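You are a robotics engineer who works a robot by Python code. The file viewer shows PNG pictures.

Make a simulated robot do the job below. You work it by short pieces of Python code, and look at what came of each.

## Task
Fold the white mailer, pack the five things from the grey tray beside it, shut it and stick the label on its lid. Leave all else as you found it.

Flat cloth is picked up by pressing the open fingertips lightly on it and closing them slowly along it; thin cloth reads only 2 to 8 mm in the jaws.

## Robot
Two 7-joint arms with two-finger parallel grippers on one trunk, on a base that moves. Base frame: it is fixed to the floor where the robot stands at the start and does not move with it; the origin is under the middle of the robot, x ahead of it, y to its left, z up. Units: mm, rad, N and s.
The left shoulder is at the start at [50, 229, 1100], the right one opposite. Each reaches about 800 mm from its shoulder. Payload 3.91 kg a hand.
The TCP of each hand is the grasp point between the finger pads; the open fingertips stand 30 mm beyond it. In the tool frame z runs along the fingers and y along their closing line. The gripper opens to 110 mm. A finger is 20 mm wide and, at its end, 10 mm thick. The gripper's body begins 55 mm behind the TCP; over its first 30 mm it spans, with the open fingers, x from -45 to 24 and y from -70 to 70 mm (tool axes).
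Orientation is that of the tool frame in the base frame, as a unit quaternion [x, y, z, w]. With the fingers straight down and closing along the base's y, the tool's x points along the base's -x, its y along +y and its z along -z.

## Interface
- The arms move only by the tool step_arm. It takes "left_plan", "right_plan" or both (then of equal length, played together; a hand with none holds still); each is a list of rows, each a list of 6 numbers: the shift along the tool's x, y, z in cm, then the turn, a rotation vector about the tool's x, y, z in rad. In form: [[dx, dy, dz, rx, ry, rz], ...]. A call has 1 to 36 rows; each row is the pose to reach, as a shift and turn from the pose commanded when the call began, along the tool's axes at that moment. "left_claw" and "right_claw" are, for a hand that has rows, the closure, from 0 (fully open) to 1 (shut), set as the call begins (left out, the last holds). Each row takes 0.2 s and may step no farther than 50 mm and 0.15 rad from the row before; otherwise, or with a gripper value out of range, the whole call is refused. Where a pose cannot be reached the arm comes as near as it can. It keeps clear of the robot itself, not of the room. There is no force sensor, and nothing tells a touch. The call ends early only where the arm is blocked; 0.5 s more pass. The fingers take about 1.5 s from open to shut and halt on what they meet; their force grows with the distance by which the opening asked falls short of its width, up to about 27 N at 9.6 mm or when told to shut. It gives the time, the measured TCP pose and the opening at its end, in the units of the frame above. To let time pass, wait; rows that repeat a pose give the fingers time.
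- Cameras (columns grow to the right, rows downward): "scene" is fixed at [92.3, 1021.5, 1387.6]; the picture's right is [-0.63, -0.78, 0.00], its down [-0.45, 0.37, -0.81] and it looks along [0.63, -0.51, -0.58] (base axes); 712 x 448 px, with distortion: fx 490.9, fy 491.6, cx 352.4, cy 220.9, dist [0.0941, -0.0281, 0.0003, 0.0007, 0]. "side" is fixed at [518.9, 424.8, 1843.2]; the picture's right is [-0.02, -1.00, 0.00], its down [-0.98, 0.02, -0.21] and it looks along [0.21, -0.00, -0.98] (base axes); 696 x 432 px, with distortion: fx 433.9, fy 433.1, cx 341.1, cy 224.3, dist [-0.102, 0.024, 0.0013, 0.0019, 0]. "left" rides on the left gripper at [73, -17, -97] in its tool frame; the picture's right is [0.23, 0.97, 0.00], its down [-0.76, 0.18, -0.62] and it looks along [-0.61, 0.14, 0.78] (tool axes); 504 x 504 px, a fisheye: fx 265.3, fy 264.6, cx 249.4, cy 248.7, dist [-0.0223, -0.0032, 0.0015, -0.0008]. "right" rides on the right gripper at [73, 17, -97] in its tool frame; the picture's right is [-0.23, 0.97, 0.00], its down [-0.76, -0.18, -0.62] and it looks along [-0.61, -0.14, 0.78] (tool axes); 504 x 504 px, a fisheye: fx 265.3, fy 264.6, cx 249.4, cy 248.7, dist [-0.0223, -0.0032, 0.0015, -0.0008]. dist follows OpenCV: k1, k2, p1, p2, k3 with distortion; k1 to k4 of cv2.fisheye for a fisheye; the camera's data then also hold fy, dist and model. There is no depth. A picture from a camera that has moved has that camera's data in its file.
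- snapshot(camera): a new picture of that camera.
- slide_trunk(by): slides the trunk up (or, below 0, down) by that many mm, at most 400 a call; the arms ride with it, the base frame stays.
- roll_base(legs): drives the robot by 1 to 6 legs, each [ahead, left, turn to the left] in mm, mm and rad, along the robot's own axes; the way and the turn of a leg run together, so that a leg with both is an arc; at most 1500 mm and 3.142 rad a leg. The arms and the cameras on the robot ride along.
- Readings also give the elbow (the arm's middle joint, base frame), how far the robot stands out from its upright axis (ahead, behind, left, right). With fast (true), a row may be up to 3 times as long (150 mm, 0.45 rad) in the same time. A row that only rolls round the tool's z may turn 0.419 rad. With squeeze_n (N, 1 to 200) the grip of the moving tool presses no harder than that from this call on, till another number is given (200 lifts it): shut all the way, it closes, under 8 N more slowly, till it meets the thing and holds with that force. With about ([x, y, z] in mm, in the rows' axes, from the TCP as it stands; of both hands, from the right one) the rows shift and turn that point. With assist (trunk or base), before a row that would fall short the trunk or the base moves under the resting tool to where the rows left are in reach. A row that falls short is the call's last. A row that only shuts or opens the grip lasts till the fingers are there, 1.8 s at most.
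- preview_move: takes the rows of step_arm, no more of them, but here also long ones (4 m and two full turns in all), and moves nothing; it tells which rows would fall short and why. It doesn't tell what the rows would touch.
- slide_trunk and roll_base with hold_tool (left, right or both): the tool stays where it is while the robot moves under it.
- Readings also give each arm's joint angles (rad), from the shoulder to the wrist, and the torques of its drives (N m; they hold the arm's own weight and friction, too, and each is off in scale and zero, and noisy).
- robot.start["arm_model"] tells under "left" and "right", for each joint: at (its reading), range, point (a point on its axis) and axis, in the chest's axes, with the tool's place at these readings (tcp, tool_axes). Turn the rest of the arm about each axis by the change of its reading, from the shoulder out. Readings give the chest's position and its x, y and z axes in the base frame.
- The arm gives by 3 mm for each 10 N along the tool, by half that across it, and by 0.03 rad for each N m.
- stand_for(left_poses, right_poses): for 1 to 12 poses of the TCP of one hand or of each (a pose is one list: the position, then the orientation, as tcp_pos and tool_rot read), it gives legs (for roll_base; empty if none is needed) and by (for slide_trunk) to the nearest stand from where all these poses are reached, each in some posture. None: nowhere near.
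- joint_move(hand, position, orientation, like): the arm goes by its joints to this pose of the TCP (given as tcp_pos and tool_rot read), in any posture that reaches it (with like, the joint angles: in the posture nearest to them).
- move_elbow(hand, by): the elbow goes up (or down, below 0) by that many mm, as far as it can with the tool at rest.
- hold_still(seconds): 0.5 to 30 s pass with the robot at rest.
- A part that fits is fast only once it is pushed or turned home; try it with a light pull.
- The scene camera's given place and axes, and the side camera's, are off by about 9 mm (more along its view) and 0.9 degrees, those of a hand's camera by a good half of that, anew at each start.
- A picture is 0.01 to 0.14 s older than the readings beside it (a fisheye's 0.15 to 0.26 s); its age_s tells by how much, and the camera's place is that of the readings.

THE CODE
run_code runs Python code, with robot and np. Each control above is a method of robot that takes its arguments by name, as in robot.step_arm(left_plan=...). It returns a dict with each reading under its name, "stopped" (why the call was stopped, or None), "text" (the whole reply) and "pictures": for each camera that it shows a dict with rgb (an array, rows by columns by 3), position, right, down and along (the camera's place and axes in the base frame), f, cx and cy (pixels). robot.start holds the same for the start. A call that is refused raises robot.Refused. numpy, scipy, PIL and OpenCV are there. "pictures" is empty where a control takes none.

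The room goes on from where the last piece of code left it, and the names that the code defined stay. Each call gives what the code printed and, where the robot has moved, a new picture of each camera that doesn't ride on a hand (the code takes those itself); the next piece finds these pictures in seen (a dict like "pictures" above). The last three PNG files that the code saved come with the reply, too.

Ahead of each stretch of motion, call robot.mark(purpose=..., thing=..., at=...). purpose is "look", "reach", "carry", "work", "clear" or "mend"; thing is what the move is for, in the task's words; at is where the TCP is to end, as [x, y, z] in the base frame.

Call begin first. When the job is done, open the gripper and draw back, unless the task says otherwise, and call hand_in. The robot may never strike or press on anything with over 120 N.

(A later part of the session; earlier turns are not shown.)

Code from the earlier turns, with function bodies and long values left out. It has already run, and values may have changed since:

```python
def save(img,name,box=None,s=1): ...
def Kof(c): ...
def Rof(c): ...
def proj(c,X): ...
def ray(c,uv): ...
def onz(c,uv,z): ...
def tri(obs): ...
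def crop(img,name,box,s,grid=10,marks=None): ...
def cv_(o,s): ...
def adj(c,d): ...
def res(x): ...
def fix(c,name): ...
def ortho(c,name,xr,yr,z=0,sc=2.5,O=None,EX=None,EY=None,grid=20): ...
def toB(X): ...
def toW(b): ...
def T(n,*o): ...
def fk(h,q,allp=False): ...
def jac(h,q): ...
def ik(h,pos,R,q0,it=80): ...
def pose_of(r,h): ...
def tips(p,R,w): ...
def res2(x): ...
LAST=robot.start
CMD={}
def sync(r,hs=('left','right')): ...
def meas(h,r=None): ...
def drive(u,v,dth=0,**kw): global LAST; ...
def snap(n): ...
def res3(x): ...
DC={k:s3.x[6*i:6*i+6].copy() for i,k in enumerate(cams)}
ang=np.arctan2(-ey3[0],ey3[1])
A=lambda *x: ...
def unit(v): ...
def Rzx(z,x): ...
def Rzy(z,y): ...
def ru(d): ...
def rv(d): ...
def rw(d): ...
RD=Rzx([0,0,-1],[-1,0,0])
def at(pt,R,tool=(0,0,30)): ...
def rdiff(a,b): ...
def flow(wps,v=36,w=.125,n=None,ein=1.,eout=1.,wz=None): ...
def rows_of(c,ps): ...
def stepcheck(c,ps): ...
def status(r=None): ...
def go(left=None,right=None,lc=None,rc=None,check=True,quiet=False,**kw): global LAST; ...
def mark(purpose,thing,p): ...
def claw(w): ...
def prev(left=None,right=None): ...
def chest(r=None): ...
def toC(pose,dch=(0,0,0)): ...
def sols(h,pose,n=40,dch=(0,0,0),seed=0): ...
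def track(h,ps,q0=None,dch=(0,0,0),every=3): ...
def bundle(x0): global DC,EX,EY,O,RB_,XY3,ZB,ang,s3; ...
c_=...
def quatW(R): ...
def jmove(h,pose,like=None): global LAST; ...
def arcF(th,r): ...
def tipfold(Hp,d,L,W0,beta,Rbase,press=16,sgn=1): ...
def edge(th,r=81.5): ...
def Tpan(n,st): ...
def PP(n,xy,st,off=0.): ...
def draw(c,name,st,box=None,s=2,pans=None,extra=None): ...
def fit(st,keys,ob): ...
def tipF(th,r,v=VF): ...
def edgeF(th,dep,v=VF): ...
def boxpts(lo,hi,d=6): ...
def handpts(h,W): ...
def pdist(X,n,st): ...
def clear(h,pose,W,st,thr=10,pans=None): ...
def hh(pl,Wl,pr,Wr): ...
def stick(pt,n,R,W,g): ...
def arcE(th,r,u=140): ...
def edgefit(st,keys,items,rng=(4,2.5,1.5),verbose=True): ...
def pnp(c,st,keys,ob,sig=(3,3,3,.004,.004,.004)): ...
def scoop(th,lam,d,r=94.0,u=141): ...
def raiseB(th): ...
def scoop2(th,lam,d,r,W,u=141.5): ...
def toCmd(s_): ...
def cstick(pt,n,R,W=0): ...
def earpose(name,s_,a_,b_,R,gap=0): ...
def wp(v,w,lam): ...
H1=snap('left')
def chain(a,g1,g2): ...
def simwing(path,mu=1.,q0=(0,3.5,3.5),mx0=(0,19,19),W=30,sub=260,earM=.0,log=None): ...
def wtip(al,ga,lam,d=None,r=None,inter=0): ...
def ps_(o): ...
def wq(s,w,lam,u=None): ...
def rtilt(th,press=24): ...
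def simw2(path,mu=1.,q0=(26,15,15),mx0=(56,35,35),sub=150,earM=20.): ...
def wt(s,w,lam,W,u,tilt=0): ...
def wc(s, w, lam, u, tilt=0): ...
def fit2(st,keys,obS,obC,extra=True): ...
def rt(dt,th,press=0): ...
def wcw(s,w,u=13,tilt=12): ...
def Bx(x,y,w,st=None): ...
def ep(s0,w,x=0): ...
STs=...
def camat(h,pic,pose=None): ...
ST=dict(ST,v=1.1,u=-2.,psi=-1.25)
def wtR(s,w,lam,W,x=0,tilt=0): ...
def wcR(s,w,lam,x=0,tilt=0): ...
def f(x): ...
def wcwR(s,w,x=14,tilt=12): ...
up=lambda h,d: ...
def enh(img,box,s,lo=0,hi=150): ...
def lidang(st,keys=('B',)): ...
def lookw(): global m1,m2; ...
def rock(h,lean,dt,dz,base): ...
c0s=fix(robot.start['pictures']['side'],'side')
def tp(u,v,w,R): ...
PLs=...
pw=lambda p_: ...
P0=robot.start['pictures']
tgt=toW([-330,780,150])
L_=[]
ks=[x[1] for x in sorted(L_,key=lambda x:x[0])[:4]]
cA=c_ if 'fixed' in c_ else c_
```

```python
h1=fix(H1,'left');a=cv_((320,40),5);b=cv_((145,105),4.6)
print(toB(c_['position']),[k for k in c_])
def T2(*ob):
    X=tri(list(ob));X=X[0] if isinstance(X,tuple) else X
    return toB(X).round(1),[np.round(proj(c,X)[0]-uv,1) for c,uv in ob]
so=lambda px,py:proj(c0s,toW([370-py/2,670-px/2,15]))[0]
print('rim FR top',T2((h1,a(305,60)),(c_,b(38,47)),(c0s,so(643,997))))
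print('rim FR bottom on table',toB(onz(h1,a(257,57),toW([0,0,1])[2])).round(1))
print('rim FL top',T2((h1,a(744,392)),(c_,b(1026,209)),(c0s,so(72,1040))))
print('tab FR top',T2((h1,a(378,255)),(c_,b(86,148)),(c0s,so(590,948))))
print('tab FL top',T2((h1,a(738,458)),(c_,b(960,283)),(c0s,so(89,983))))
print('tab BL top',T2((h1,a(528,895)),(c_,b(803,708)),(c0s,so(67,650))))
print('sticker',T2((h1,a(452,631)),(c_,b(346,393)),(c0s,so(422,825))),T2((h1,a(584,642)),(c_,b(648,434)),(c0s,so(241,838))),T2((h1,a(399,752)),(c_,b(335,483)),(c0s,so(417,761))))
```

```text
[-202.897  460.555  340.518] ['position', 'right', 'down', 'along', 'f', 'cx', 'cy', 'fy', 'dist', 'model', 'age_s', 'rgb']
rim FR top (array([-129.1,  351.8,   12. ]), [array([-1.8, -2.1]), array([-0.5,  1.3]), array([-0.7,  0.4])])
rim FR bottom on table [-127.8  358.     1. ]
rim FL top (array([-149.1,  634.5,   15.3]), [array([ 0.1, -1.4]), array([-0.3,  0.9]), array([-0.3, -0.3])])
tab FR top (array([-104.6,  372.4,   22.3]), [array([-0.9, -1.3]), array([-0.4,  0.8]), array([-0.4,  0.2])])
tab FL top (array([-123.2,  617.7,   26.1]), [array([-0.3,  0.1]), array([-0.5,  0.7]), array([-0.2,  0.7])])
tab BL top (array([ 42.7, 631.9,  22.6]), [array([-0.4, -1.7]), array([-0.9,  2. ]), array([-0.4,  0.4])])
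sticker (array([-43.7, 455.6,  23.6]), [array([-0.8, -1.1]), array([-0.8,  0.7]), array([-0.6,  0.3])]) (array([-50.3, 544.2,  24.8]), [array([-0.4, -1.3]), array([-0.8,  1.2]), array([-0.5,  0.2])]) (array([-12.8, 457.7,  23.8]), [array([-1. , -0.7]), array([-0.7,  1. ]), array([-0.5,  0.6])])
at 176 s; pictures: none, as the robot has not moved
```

```python
TAB=dict(c=A(-31,503.5,0),yaw=4.3,L=247.)
WT=34
def tabpose(h,c,yaw,w,gap,lean=2.5):
    """inner finger's back tip corner 'gap' outside the tablet's short edge, tips at height w"""
    g=1 if h=='left' else -1
    return at(A(c[0],c[1],w)+rw(yaw)@A(0,g*(TAB['L']/2+gap),0),rw(yaw)@ru(-g*lean)@RD,(0,-g*(WT/2+10),30))
D_=A(80,232,0)
rowsA={}
for h in('left','right'):
    p0=CMD[h];e_=tabpose(h,TAB['c']-D_,TAB['yaw'],108,9)
    g=1 if h=='left' else -1
    mid=at(Bx(6,g*145,62),rw(ST['psi'])@rv(-7)@RD);mid2=at(Bx(-8,g*145+12,104),rw(ST['psi'])@rv(-2)@RD)
    rowsA[h]=flow([p0,mid,mid2,e_],n=12)
print([round(hh(a_,34,b_,34)) for a_,b_ in zip(rowsA['left'],rowsA['right'])])
for h in rowsA: print([clear(h,p_,40,ST,6,pans=['oL','iL','oR','iR','F','B','lid']) for p_ in rowsA[h]])
ok=prev(rowsA['left'],rowsA['right'])
if ok:
    mark('reach','tablet',tabpose('left',TAB['c'],TAB['yaw'],108,9)[0])
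    r=go(left=rowsA['left'],right=rowsA['right'],lc=claw(WT),rc=claw(WT),check=False)
    save(np.hstack([snap('left')['rgb'],snap('right')['rgb']]),'a.png',None,1.5)
```

```text
[146, 150, 153, 161, 164, 167, 171, 174, 178, 181, 185, 186]
['', '', '', '', '', '', '', '', '', '', '', '']
['', '', '', '', '', '', '', '', '', '', '', '']
left 12 rows; step [35.758  0.102] | right 12 rows; step [32.163  0.095] | every row is in reach
left tcp [-123.5  432.6  136.2] err [-0.4  0.8 -0.6] rot err [-0.     0.006 -0.002] w 34.8 q [ 1.69  1.66 -1.69  2.05  1.6  -1.56  0.47] elb [-408.  536.  325.]
right tcp [-98.1 110.8 137.8] err [ 0.8 -0.4  1. ] rot err [ 0.002 -0.006 -0.006] w 33.6 q [ 1.84 -0.08 -1.83  1.62 -1.31  1.24 -1.59] elb [-104. -189.  408.]
t 179.3 stopped None chest [-451.   -2.  329.]
at 179 s; pictures: scene, side, a.png
```

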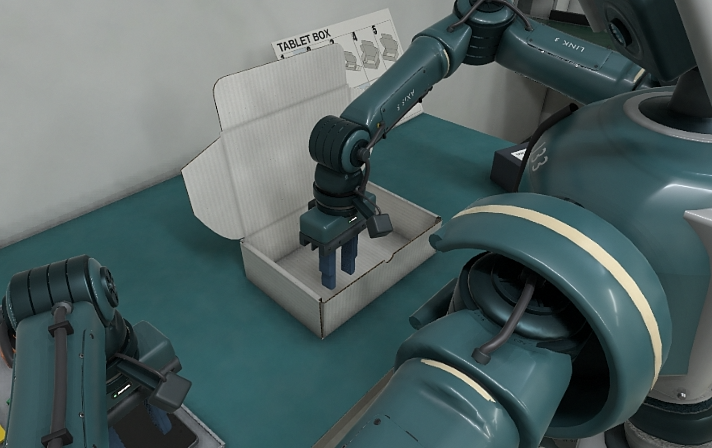

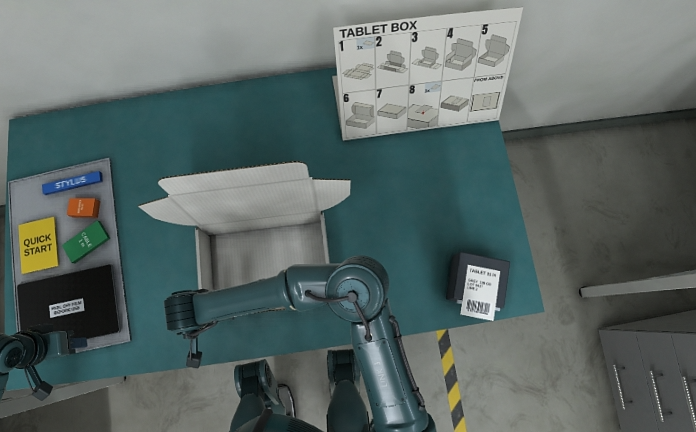

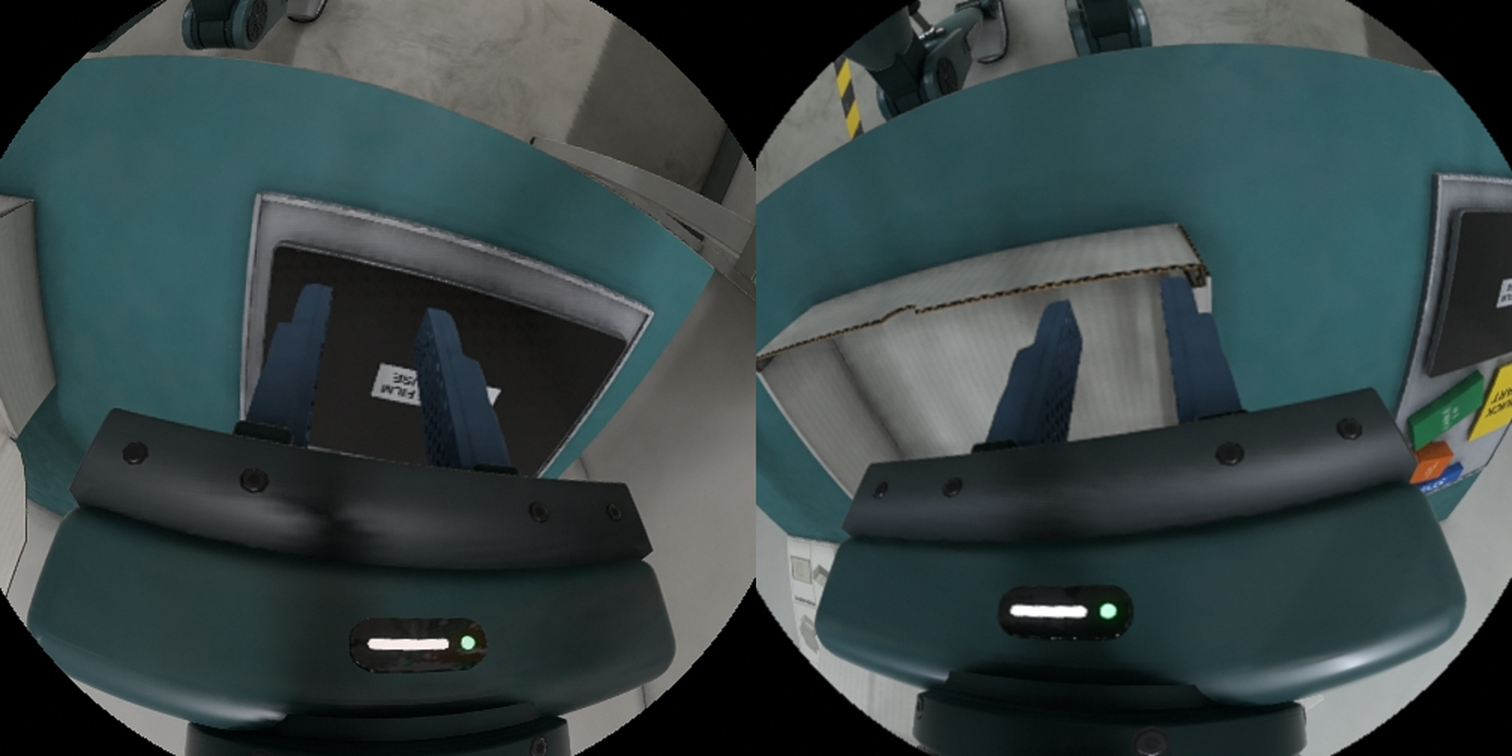

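```python
vL1=camat('left',snap('left'));vR1=camat('right',snap('right'));cs1=fix(snap('side'),'side');cc1=fix(snap('scene'),'scene')
draw(cc1,'b.png',dict(STs,B=85.9,F=86),(170,60,460,350),3.6,pans=['oL','oR','iL','iR','F','B','lid','dL','dR','tuck'])
x0=LAST['robot x, y, heading'];print(toB([*x0[:2],0]),x0[2]-ang)
def driveto(u,v,**kw):
    """drive, and carry the commanded poses along with the base"""
    a0=LAST['robot x, y, heading'];r=drive(u,v,**kw);a1=r['robot x, y, heading']
    Rz=rw(np.degrees(a1[2]-a0[2]));p0=toB([*a0[:2],0])*[1,1,0];p1=toB([*a1[:2],0])*[1,1,0]
    for h in CMD: CMD[h]=(p1+Rz@(CMD[h][0]-p0),Rz@CMD[h][1])
    status();return r
b0=toB([*x0[:2],0])
r=driveto(b0[0]+D_[0],b0[1]+D_[1])
vL2=camat('left',snap('left'));vR2=camat('right',snap('right'))
save(np.hstack([vL2['rgb'],vR2['rgb']]),'a.png',None,1.5)
```

```text
[-451.859   -2.296 -778.482] -0.004640092644851795
None [242.0, 778.4, 0.127] [-371.844  229.807 -778.482]
left tcp [-46.9 665.8 137.7] err [-1.3 -0.1  0.9] rot err [ 0.002  0.006 -0.003] w 34.8 q [ 1.69  1.66 -1.69  2.05  1.6  -1.56  0.47] elb [-331.  771.  324.]
right tcp [-20.3 344.1 137.1] err [-0.6 -1.3  0.3] rot err [ 0.005 -0.005 -0.002] w 33.6 q [ 1.84 -0.08 -1.83  1.62 -1.31  1.24 -1.6 ] elb [-22.  45. 407.]
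t 182.0 stopped None chest [-373.  230.  329.]
at 182 s; pictures: scene, side, b.png, a.png
```

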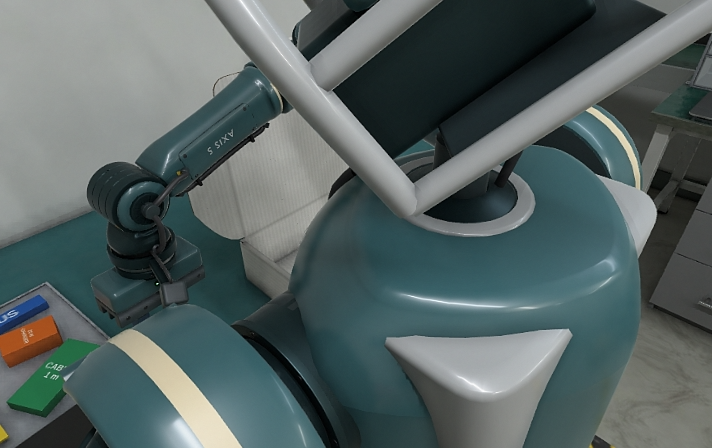

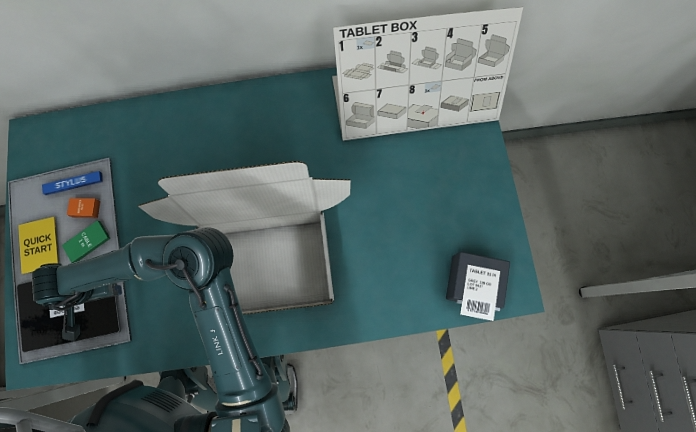

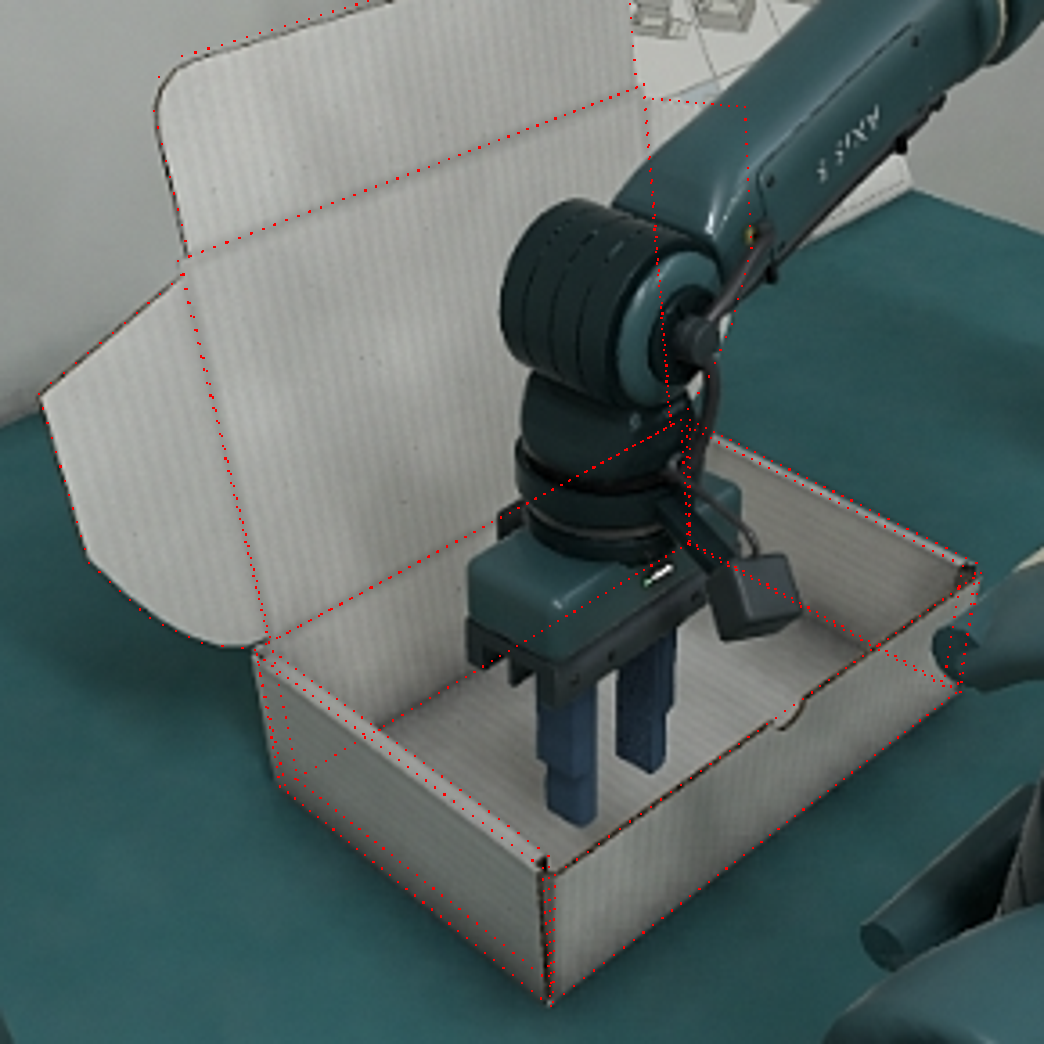

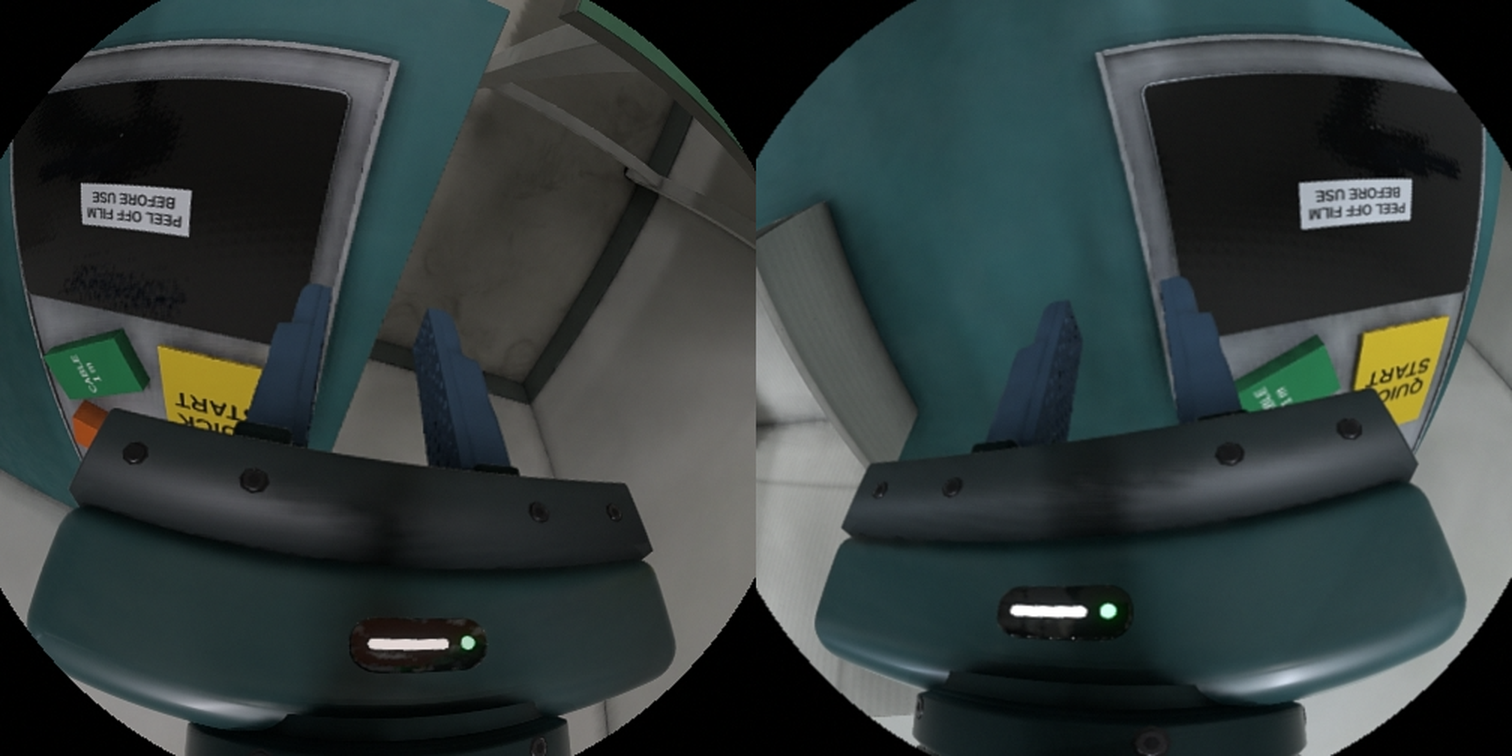

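```python
crop(vL2['rgb'],'a.png',(0,20,280,280),4)
crop(vR2['rgb'],'b.png',(220,15,500,280),4)
crop(vR1['rgb'],'c.png',(430,105,504,345),4.4)
```

```text
at 182 s; pictures: a.png, b.png, c.png
```

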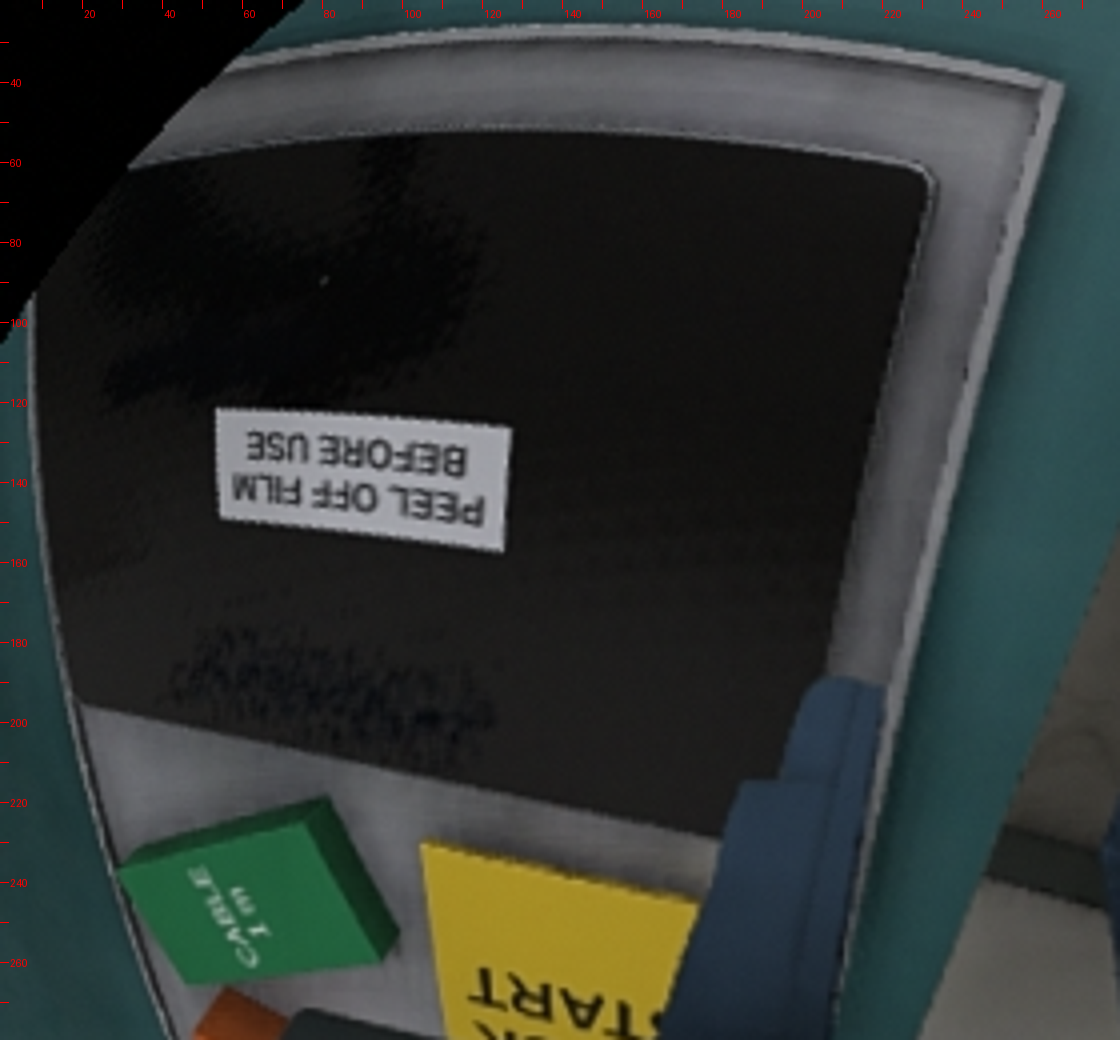

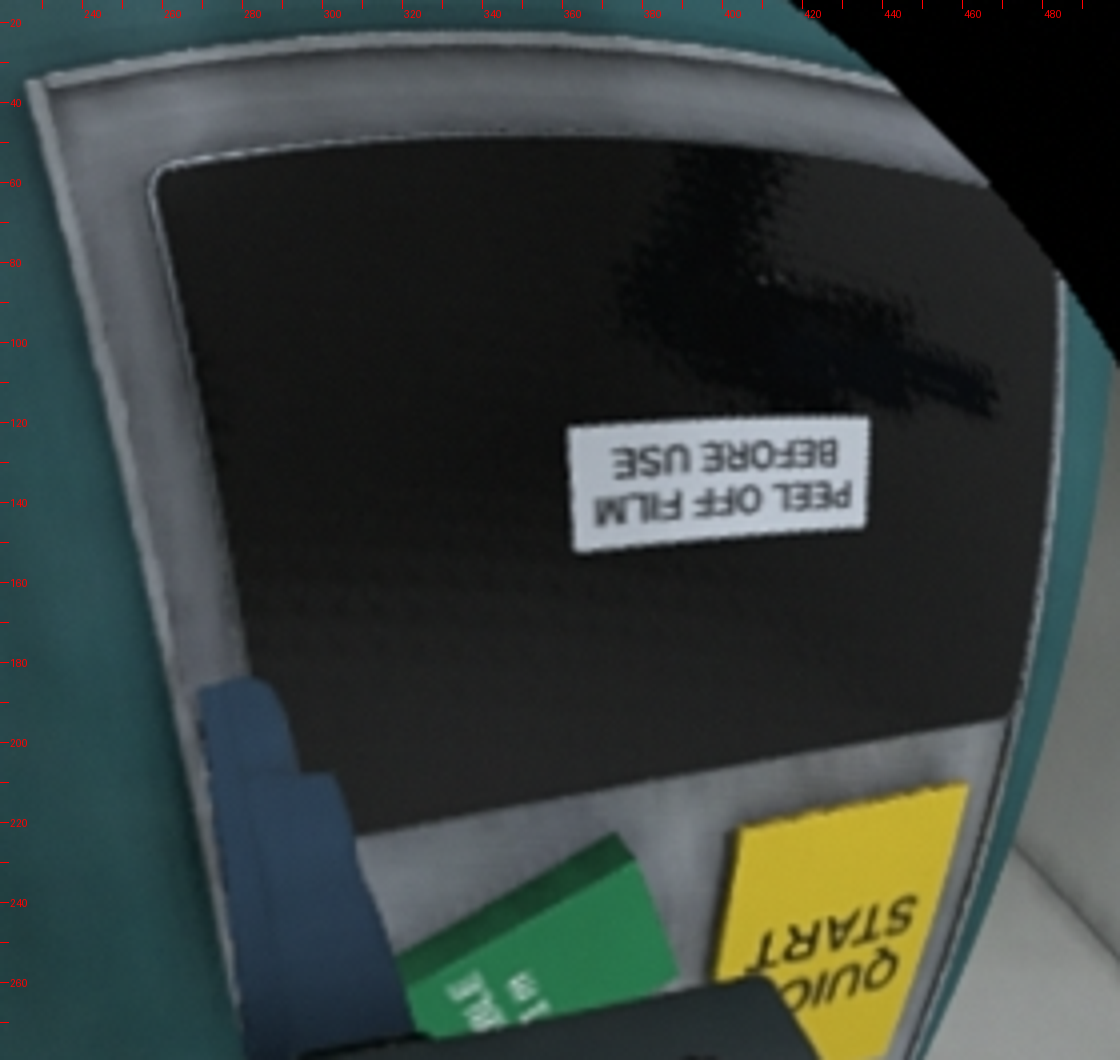

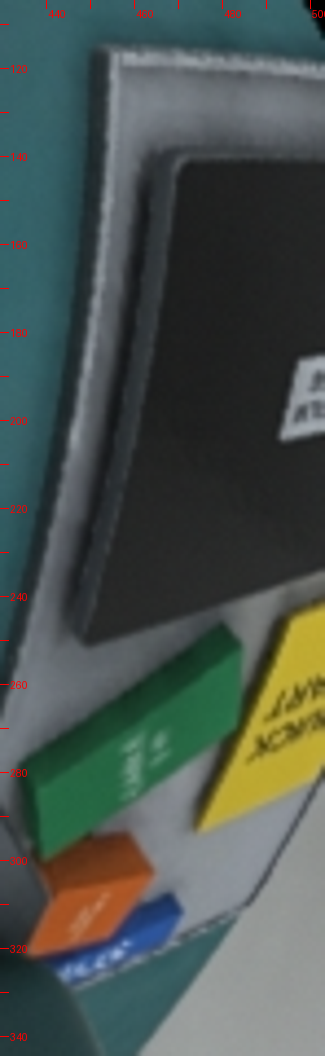

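```python
import inspect
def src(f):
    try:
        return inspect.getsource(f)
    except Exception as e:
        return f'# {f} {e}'
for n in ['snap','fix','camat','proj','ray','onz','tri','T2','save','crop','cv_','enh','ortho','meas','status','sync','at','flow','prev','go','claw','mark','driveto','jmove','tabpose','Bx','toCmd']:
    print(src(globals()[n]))
```

```text
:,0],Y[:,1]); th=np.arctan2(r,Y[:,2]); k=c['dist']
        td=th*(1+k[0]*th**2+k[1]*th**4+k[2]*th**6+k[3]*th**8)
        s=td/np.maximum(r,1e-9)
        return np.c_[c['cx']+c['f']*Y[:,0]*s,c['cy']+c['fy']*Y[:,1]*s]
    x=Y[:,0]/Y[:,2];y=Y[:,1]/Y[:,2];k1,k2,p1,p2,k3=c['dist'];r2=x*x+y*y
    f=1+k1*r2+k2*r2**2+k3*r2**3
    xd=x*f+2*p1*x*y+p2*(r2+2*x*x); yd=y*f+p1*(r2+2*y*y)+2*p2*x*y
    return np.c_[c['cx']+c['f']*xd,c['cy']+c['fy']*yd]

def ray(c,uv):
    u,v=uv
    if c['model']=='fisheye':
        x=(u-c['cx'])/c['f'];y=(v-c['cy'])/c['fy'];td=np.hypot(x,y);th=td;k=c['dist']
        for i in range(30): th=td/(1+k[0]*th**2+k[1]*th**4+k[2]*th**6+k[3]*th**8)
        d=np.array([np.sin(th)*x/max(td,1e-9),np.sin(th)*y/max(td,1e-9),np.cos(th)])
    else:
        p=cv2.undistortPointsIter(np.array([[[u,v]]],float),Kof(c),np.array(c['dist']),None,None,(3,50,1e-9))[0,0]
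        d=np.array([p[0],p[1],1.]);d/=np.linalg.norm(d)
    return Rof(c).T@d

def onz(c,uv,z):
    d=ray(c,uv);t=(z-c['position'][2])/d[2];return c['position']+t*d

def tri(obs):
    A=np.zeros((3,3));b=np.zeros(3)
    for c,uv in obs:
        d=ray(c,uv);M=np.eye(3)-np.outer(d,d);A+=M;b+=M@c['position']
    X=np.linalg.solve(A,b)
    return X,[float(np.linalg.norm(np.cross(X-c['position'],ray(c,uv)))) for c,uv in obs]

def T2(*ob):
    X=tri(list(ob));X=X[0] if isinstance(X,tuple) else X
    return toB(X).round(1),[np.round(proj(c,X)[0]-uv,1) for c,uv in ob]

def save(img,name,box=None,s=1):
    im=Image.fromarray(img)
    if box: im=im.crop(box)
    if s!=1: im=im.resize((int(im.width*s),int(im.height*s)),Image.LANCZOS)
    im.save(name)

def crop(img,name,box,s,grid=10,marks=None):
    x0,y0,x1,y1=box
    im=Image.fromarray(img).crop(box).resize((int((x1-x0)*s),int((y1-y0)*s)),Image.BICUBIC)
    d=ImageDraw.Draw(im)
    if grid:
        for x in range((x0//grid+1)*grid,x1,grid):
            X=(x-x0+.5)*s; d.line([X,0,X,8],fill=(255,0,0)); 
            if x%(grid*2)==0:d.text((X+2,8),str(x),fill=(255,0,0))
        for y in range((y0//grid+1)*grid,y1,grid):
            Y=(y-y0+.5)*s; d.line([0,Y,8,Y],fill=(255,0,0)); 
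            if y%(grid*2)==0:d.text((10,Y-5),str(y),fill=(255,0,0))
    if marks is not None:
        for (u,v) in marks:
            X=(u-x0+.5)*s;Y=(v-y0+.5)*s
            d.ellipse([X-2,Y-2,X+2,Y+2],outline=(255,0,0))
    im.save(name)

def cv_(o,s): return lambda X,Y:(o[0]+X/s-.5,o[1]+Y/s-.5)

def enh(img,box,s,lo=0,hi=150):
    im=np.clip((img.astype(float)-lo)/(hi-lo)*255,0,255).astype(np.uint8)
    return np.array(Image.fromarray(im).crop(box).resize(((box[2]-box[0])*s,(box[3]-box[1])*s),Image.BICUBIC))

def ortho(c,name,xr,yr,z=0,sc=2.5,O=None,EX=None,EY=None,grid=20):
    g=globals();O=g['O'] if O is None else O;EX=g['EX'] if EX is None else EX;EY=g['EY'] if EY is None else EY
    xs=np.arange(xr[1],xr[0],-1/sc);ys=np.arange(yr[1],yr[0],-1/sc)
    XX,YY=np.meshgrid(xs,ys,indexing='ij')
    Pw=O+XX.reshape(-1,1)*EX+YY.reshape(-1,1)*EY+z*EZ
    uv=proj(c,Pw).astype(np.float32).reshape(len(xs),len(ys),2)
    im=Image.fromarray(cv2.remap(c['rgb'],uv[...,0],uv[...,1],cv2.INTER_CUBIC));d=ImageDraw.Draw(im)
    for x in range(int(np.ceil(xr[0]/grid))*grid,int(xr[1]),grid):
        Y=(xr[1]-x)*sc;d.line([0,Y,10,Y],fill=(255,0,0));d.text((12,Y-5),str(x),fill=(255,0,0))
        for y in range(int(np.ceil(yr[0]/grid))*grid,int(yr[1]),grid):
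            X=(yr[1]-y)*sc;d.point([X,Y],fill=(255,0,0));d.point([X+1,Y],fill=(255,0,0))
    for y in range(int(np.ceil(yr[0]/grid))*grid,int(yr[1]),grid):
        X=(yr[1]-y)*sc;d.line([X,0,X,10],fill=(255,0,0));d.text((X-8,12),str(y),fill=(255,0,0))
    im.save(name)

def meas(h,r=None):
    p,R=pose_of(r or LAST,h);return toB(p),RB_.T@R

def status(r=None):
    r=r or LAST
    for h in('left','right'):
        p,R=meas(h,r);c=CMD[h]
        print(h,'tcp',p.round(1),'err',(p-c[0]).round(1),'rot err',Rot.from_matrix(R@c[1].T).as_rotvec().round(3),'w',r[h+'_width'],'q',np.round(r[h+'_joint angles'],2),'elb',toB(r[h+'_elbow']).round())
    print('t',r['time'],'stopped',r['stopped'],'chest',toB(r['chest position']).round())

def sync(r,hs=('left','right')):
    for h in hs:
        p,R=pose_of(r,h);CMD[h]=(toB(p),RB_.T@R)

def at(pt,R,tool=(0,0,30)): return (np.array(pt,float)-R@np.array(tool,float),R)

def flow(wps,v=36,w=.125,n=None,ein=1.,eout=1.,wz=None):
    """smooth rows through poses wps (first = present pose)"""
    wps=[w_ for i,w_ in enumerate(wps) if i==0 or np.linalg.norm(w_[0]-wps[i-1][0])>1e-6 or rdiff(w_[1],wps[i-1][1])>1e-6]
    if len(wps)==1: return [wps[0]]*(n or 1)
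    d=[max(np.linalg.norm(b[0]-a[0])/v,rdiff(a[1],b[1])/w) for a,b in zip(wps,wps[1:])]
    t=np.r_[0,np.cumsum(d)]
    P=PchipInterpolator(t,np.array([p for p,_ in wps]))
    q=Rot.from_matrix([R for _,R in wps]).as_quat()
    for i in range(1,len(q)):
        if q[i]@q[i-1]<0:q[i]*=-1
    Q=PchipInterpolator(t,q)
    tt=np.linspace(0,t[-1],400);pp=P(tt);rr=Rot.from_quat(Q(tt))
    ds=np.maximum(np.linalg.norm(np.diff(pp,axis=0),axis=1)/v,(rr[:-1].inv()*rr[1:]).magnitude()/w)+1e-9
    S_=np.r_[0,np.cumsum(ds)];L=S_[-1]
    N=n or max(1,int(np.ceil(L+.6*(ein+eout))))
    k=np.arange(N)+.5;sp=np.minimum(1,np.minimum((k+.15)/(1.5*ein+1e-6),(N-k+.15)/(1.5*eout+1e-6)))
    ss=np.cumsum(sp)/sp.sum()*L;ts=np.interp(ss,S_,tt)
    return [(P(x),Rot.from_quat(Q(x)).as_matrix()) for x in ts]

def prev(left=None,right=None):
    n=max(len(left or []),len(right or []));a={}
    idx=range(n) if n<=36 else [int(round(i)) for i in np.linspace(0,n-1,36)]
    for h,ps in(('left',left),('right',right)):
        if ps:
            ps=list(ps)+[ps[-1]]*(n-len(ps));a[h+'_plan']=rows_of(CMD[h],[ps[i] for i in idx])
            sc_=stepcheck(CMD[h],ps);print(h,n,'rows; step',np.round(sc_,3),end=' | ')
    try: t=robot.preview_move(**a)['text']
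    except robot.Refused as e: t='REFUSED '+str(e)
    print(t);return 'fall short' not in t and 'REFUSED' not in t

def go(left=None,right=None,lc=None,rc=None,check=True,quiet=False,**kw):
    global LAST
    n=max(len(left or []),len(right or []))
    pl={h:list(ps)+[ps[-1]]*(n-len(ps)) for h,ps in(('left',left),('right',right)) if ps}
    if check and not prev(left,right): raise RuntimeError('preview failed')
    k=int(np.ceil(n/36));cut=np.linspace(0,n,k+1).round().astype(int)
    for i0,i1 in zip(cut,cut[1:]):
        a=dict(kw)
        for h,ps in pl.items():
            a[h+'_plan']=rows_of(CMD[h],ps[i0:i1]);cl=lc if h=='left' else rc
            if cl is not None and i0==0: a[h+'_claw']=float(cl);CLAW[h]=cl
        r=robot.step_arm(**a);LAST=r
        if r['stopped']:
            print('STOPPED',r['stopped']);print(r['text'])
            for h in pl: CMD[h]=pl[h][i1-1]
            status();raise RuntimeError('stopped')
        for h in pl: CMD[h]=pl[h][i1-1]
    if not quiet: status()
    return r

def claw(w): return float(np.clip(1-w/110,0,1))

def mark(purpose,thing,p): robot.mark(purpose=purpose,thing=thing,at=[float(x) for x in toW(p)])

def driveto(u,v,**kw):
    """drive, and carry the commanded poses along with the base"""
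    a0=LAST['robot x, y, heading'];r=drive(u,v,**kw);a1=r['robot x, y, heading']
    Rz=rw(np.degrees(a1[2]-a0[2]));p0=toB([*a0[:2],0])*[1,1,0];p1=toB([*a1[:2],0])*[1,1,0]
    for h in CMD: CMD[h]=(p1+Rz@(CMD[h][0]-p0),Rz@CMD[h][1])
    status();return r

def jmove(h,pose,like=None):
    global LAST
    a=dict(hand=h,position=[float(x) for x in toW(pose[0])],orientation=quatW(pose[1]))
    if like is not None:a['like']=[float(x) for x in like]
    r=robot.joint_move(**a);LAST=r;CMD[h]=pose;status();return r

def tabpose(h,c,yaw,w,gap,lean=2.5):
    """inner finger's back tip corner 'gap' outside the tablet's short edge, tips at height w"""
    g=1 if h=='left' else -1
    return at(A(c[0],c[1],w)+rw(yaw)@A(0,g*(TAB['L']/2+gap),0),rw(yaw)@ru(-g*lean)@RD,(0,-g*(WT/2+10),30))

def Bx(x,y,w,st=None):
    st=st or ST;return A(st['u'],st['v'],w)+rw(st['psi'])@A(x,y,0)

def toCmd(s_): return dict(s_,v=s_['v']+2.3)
at 182 s; pictures: none, as the robot has not moved
```

```python
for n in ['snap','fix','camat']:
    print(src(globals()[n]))
cl=cv_((0,20),4);cr=cv_((220,15),4)
print('sticker')
for a,b in zip([(216,408),(513,428),(503,552),(220,518)],[(566,427),(869,417),(866,526),(575,553)]):
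    print(T2((vL2,cl(*a)),(vR2,cr(*b))))
for w in(20,22,24,26):
    print('w',w)
    z=toW(A(0,0,w))[2]
    print(' left edge',[toB(onz(vL2,cl(*p),z)).round(1)[:2] for p in[(937,185),(880,420),(828,665)]])
    print(' right edge',[toB(onz(vR2,cr(*p),z)).round(1)[:2] for p in[(149,185),(203,420),(249,665)]])
    print(' front L',[toB(onz(vL2,cl(*p),z)).round(1)[:2] for p in[(900,160),(560,127)]],'front R',[toB(onz(vR2,cr(*p),z)).round(1)[:2] for p in[(185,160),(560,132)]])
    print(' back L',[toB(onz(vL2,cl(*p),z)).round(1)[:2] for p in[(80,703),(715,838)]],'back R',[toB(onz(vR2,cr(*p),z)).round(1)[:2] for p in[(360,835),(1005,718)]])
save(vL2['rgb'],'a.png',s=2);save(vR2['rgb'],'b.png',s=2)
print(TAB,ST)
```

```text
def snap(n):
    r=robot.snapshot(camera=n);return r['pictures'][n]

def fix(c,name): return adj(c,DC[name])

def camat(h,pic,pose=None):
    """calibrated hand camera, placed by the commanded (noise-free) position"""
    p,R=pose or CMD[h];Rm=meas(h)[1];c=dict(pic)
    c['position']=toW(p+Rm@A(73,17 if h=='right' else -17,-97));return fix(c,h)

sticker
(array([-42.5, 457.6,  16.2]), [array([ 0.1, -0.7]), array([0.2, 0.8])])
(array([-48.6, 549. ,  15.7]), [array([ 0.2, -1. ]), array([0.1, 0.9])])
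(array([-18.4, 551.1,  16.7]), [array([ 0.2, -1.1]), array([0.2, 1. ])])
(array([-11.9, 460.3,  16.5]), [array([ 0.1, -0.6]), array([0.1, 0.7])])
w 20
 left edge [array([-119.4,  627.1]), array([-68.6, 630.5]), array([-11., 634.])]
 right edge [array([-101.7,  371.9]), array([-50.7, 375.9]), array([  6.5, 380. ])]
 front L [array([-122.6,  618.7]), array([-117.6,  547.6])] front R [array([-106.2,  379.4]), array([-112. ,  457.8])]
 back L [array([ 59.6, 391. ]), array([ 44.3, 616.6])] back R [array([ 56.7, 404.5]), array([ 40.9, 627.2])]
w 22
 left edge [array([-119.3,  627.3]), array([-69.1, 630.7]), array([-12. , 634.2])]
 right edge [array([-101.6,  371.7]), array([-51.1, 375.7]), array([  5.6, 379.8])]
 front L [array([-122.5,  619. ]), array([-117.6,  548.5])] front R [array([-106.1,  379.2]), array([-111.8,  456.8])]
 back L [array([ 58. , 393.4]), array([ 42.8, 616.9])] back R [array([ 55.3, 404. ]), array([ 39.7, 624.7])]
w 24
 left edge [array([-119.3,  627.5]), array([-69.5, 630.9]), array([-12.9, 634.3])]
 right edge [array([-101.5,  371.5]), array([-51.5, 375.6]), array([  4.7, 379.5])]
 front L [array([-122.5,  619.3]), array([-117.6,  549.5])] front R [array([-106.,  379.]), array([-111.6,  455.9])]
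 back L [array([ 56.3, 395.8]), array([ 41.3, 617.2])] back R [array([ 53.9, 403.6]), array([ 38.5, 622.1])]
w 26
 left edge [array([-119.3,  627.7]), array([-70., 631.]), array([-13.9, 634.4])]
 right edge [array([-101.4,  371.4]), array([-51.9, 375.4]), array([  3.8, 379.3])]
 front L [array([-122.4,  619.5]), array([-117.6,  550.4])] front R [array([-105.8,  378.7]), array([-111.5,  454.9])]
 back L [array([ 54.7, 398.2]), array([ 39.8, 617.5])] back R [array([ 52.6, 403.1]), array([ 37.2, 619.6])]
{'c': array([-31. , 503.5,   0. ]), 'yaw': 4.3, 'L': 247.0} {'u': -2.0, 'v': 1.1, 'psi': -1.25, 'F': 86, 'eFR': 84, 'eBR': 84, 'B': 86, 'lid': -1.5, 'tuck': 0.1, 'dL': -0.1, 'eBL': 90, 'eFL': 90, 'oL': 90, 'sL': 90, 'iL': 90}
at 182 s; pictures: a.png, b.png
```

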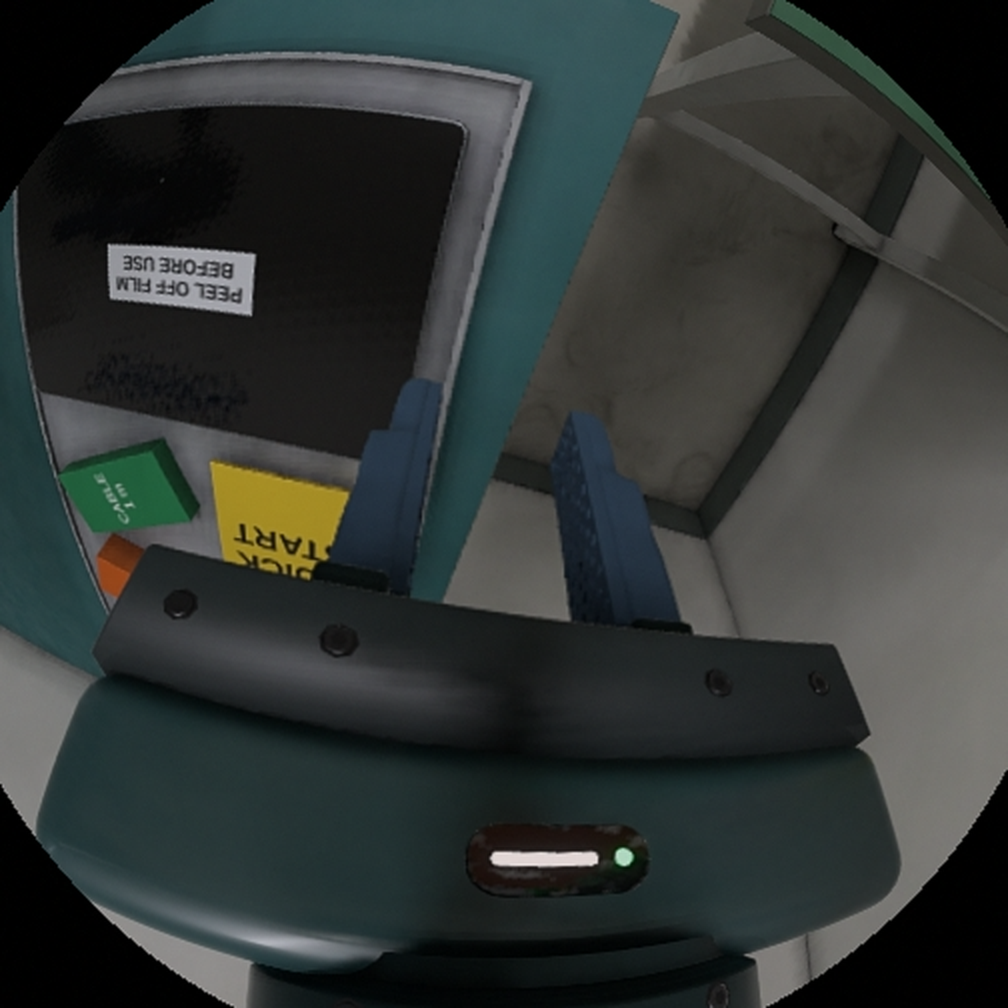

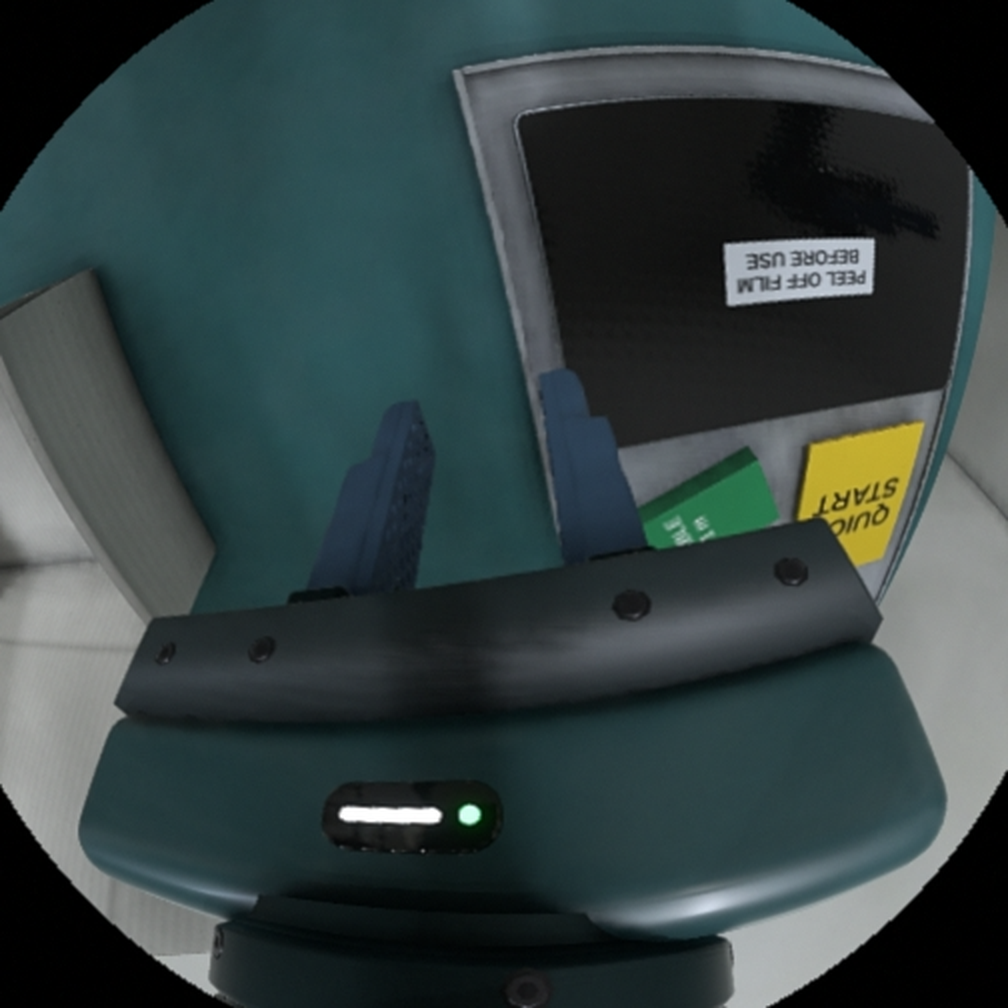

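```python
print(DC);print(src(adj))
status()
cs=fix(snap('side'),'side')
def fingerpts(h,wd=None,pose=None):
    p,R=pose or (CMD[h][0],meas(h)[1]);wd=wd or LAST[h+'_width']
    P=[]
    for g in(1,-1):
        for x in(-10,10):
            for y in(wd/2,wd/2+10):
                P.append(p+R@A(x,g*y,30))
    return np.array(P)
for h,c,n in(('left',vL2,'a.png'),('right',vR2,'b.png')):
    uv=proj(c,np.array([toW(x) for x in fingerpts(h)]))
    crop(c['rgb'],n,(150,160,350,310),5,marks=uv)
P=np.vstack([fingerpts('left'),fingerpts('right')])
uv=proj(cs,np.array([toW(x) for x in P]))
print(uv.round())
crop(cs['rgb'],'c.png',(0,100,300,400),3.5,marks=uv)
```

```text
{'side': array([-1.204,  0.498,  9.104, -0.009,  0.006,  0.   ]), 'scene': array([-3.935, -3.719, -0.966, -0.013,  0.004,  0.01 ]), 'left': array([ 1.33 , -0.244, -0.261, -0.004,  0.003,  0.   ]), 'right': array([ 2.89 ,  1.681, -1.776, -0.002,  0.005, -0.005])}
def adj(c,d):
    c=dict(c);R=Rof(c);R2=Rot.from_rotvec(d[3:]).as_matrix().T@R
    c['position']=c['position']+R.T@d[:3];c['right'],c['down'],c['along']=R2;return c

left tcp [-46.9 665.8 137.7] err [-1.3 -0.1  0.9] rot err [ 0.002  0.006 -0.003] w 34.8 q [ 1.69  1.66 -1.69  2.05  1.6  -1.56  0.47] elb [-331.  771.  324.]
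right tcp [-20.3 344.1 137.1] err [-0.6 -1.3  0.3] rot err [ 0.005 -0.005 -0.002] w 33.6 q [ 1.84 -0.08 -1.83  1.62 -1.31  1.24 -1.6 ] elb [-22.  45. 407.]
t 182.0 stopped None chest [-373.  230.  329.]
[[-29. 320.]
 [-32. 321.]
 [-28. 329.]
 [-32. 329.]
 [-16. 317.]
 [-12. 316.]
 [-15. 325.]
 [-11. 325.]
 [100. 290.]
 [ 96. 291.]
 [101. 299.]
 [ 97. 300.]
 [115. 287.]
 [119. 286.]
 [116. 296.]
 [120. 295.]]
at 182 s; pictures: a.png, b.png, c.png
```

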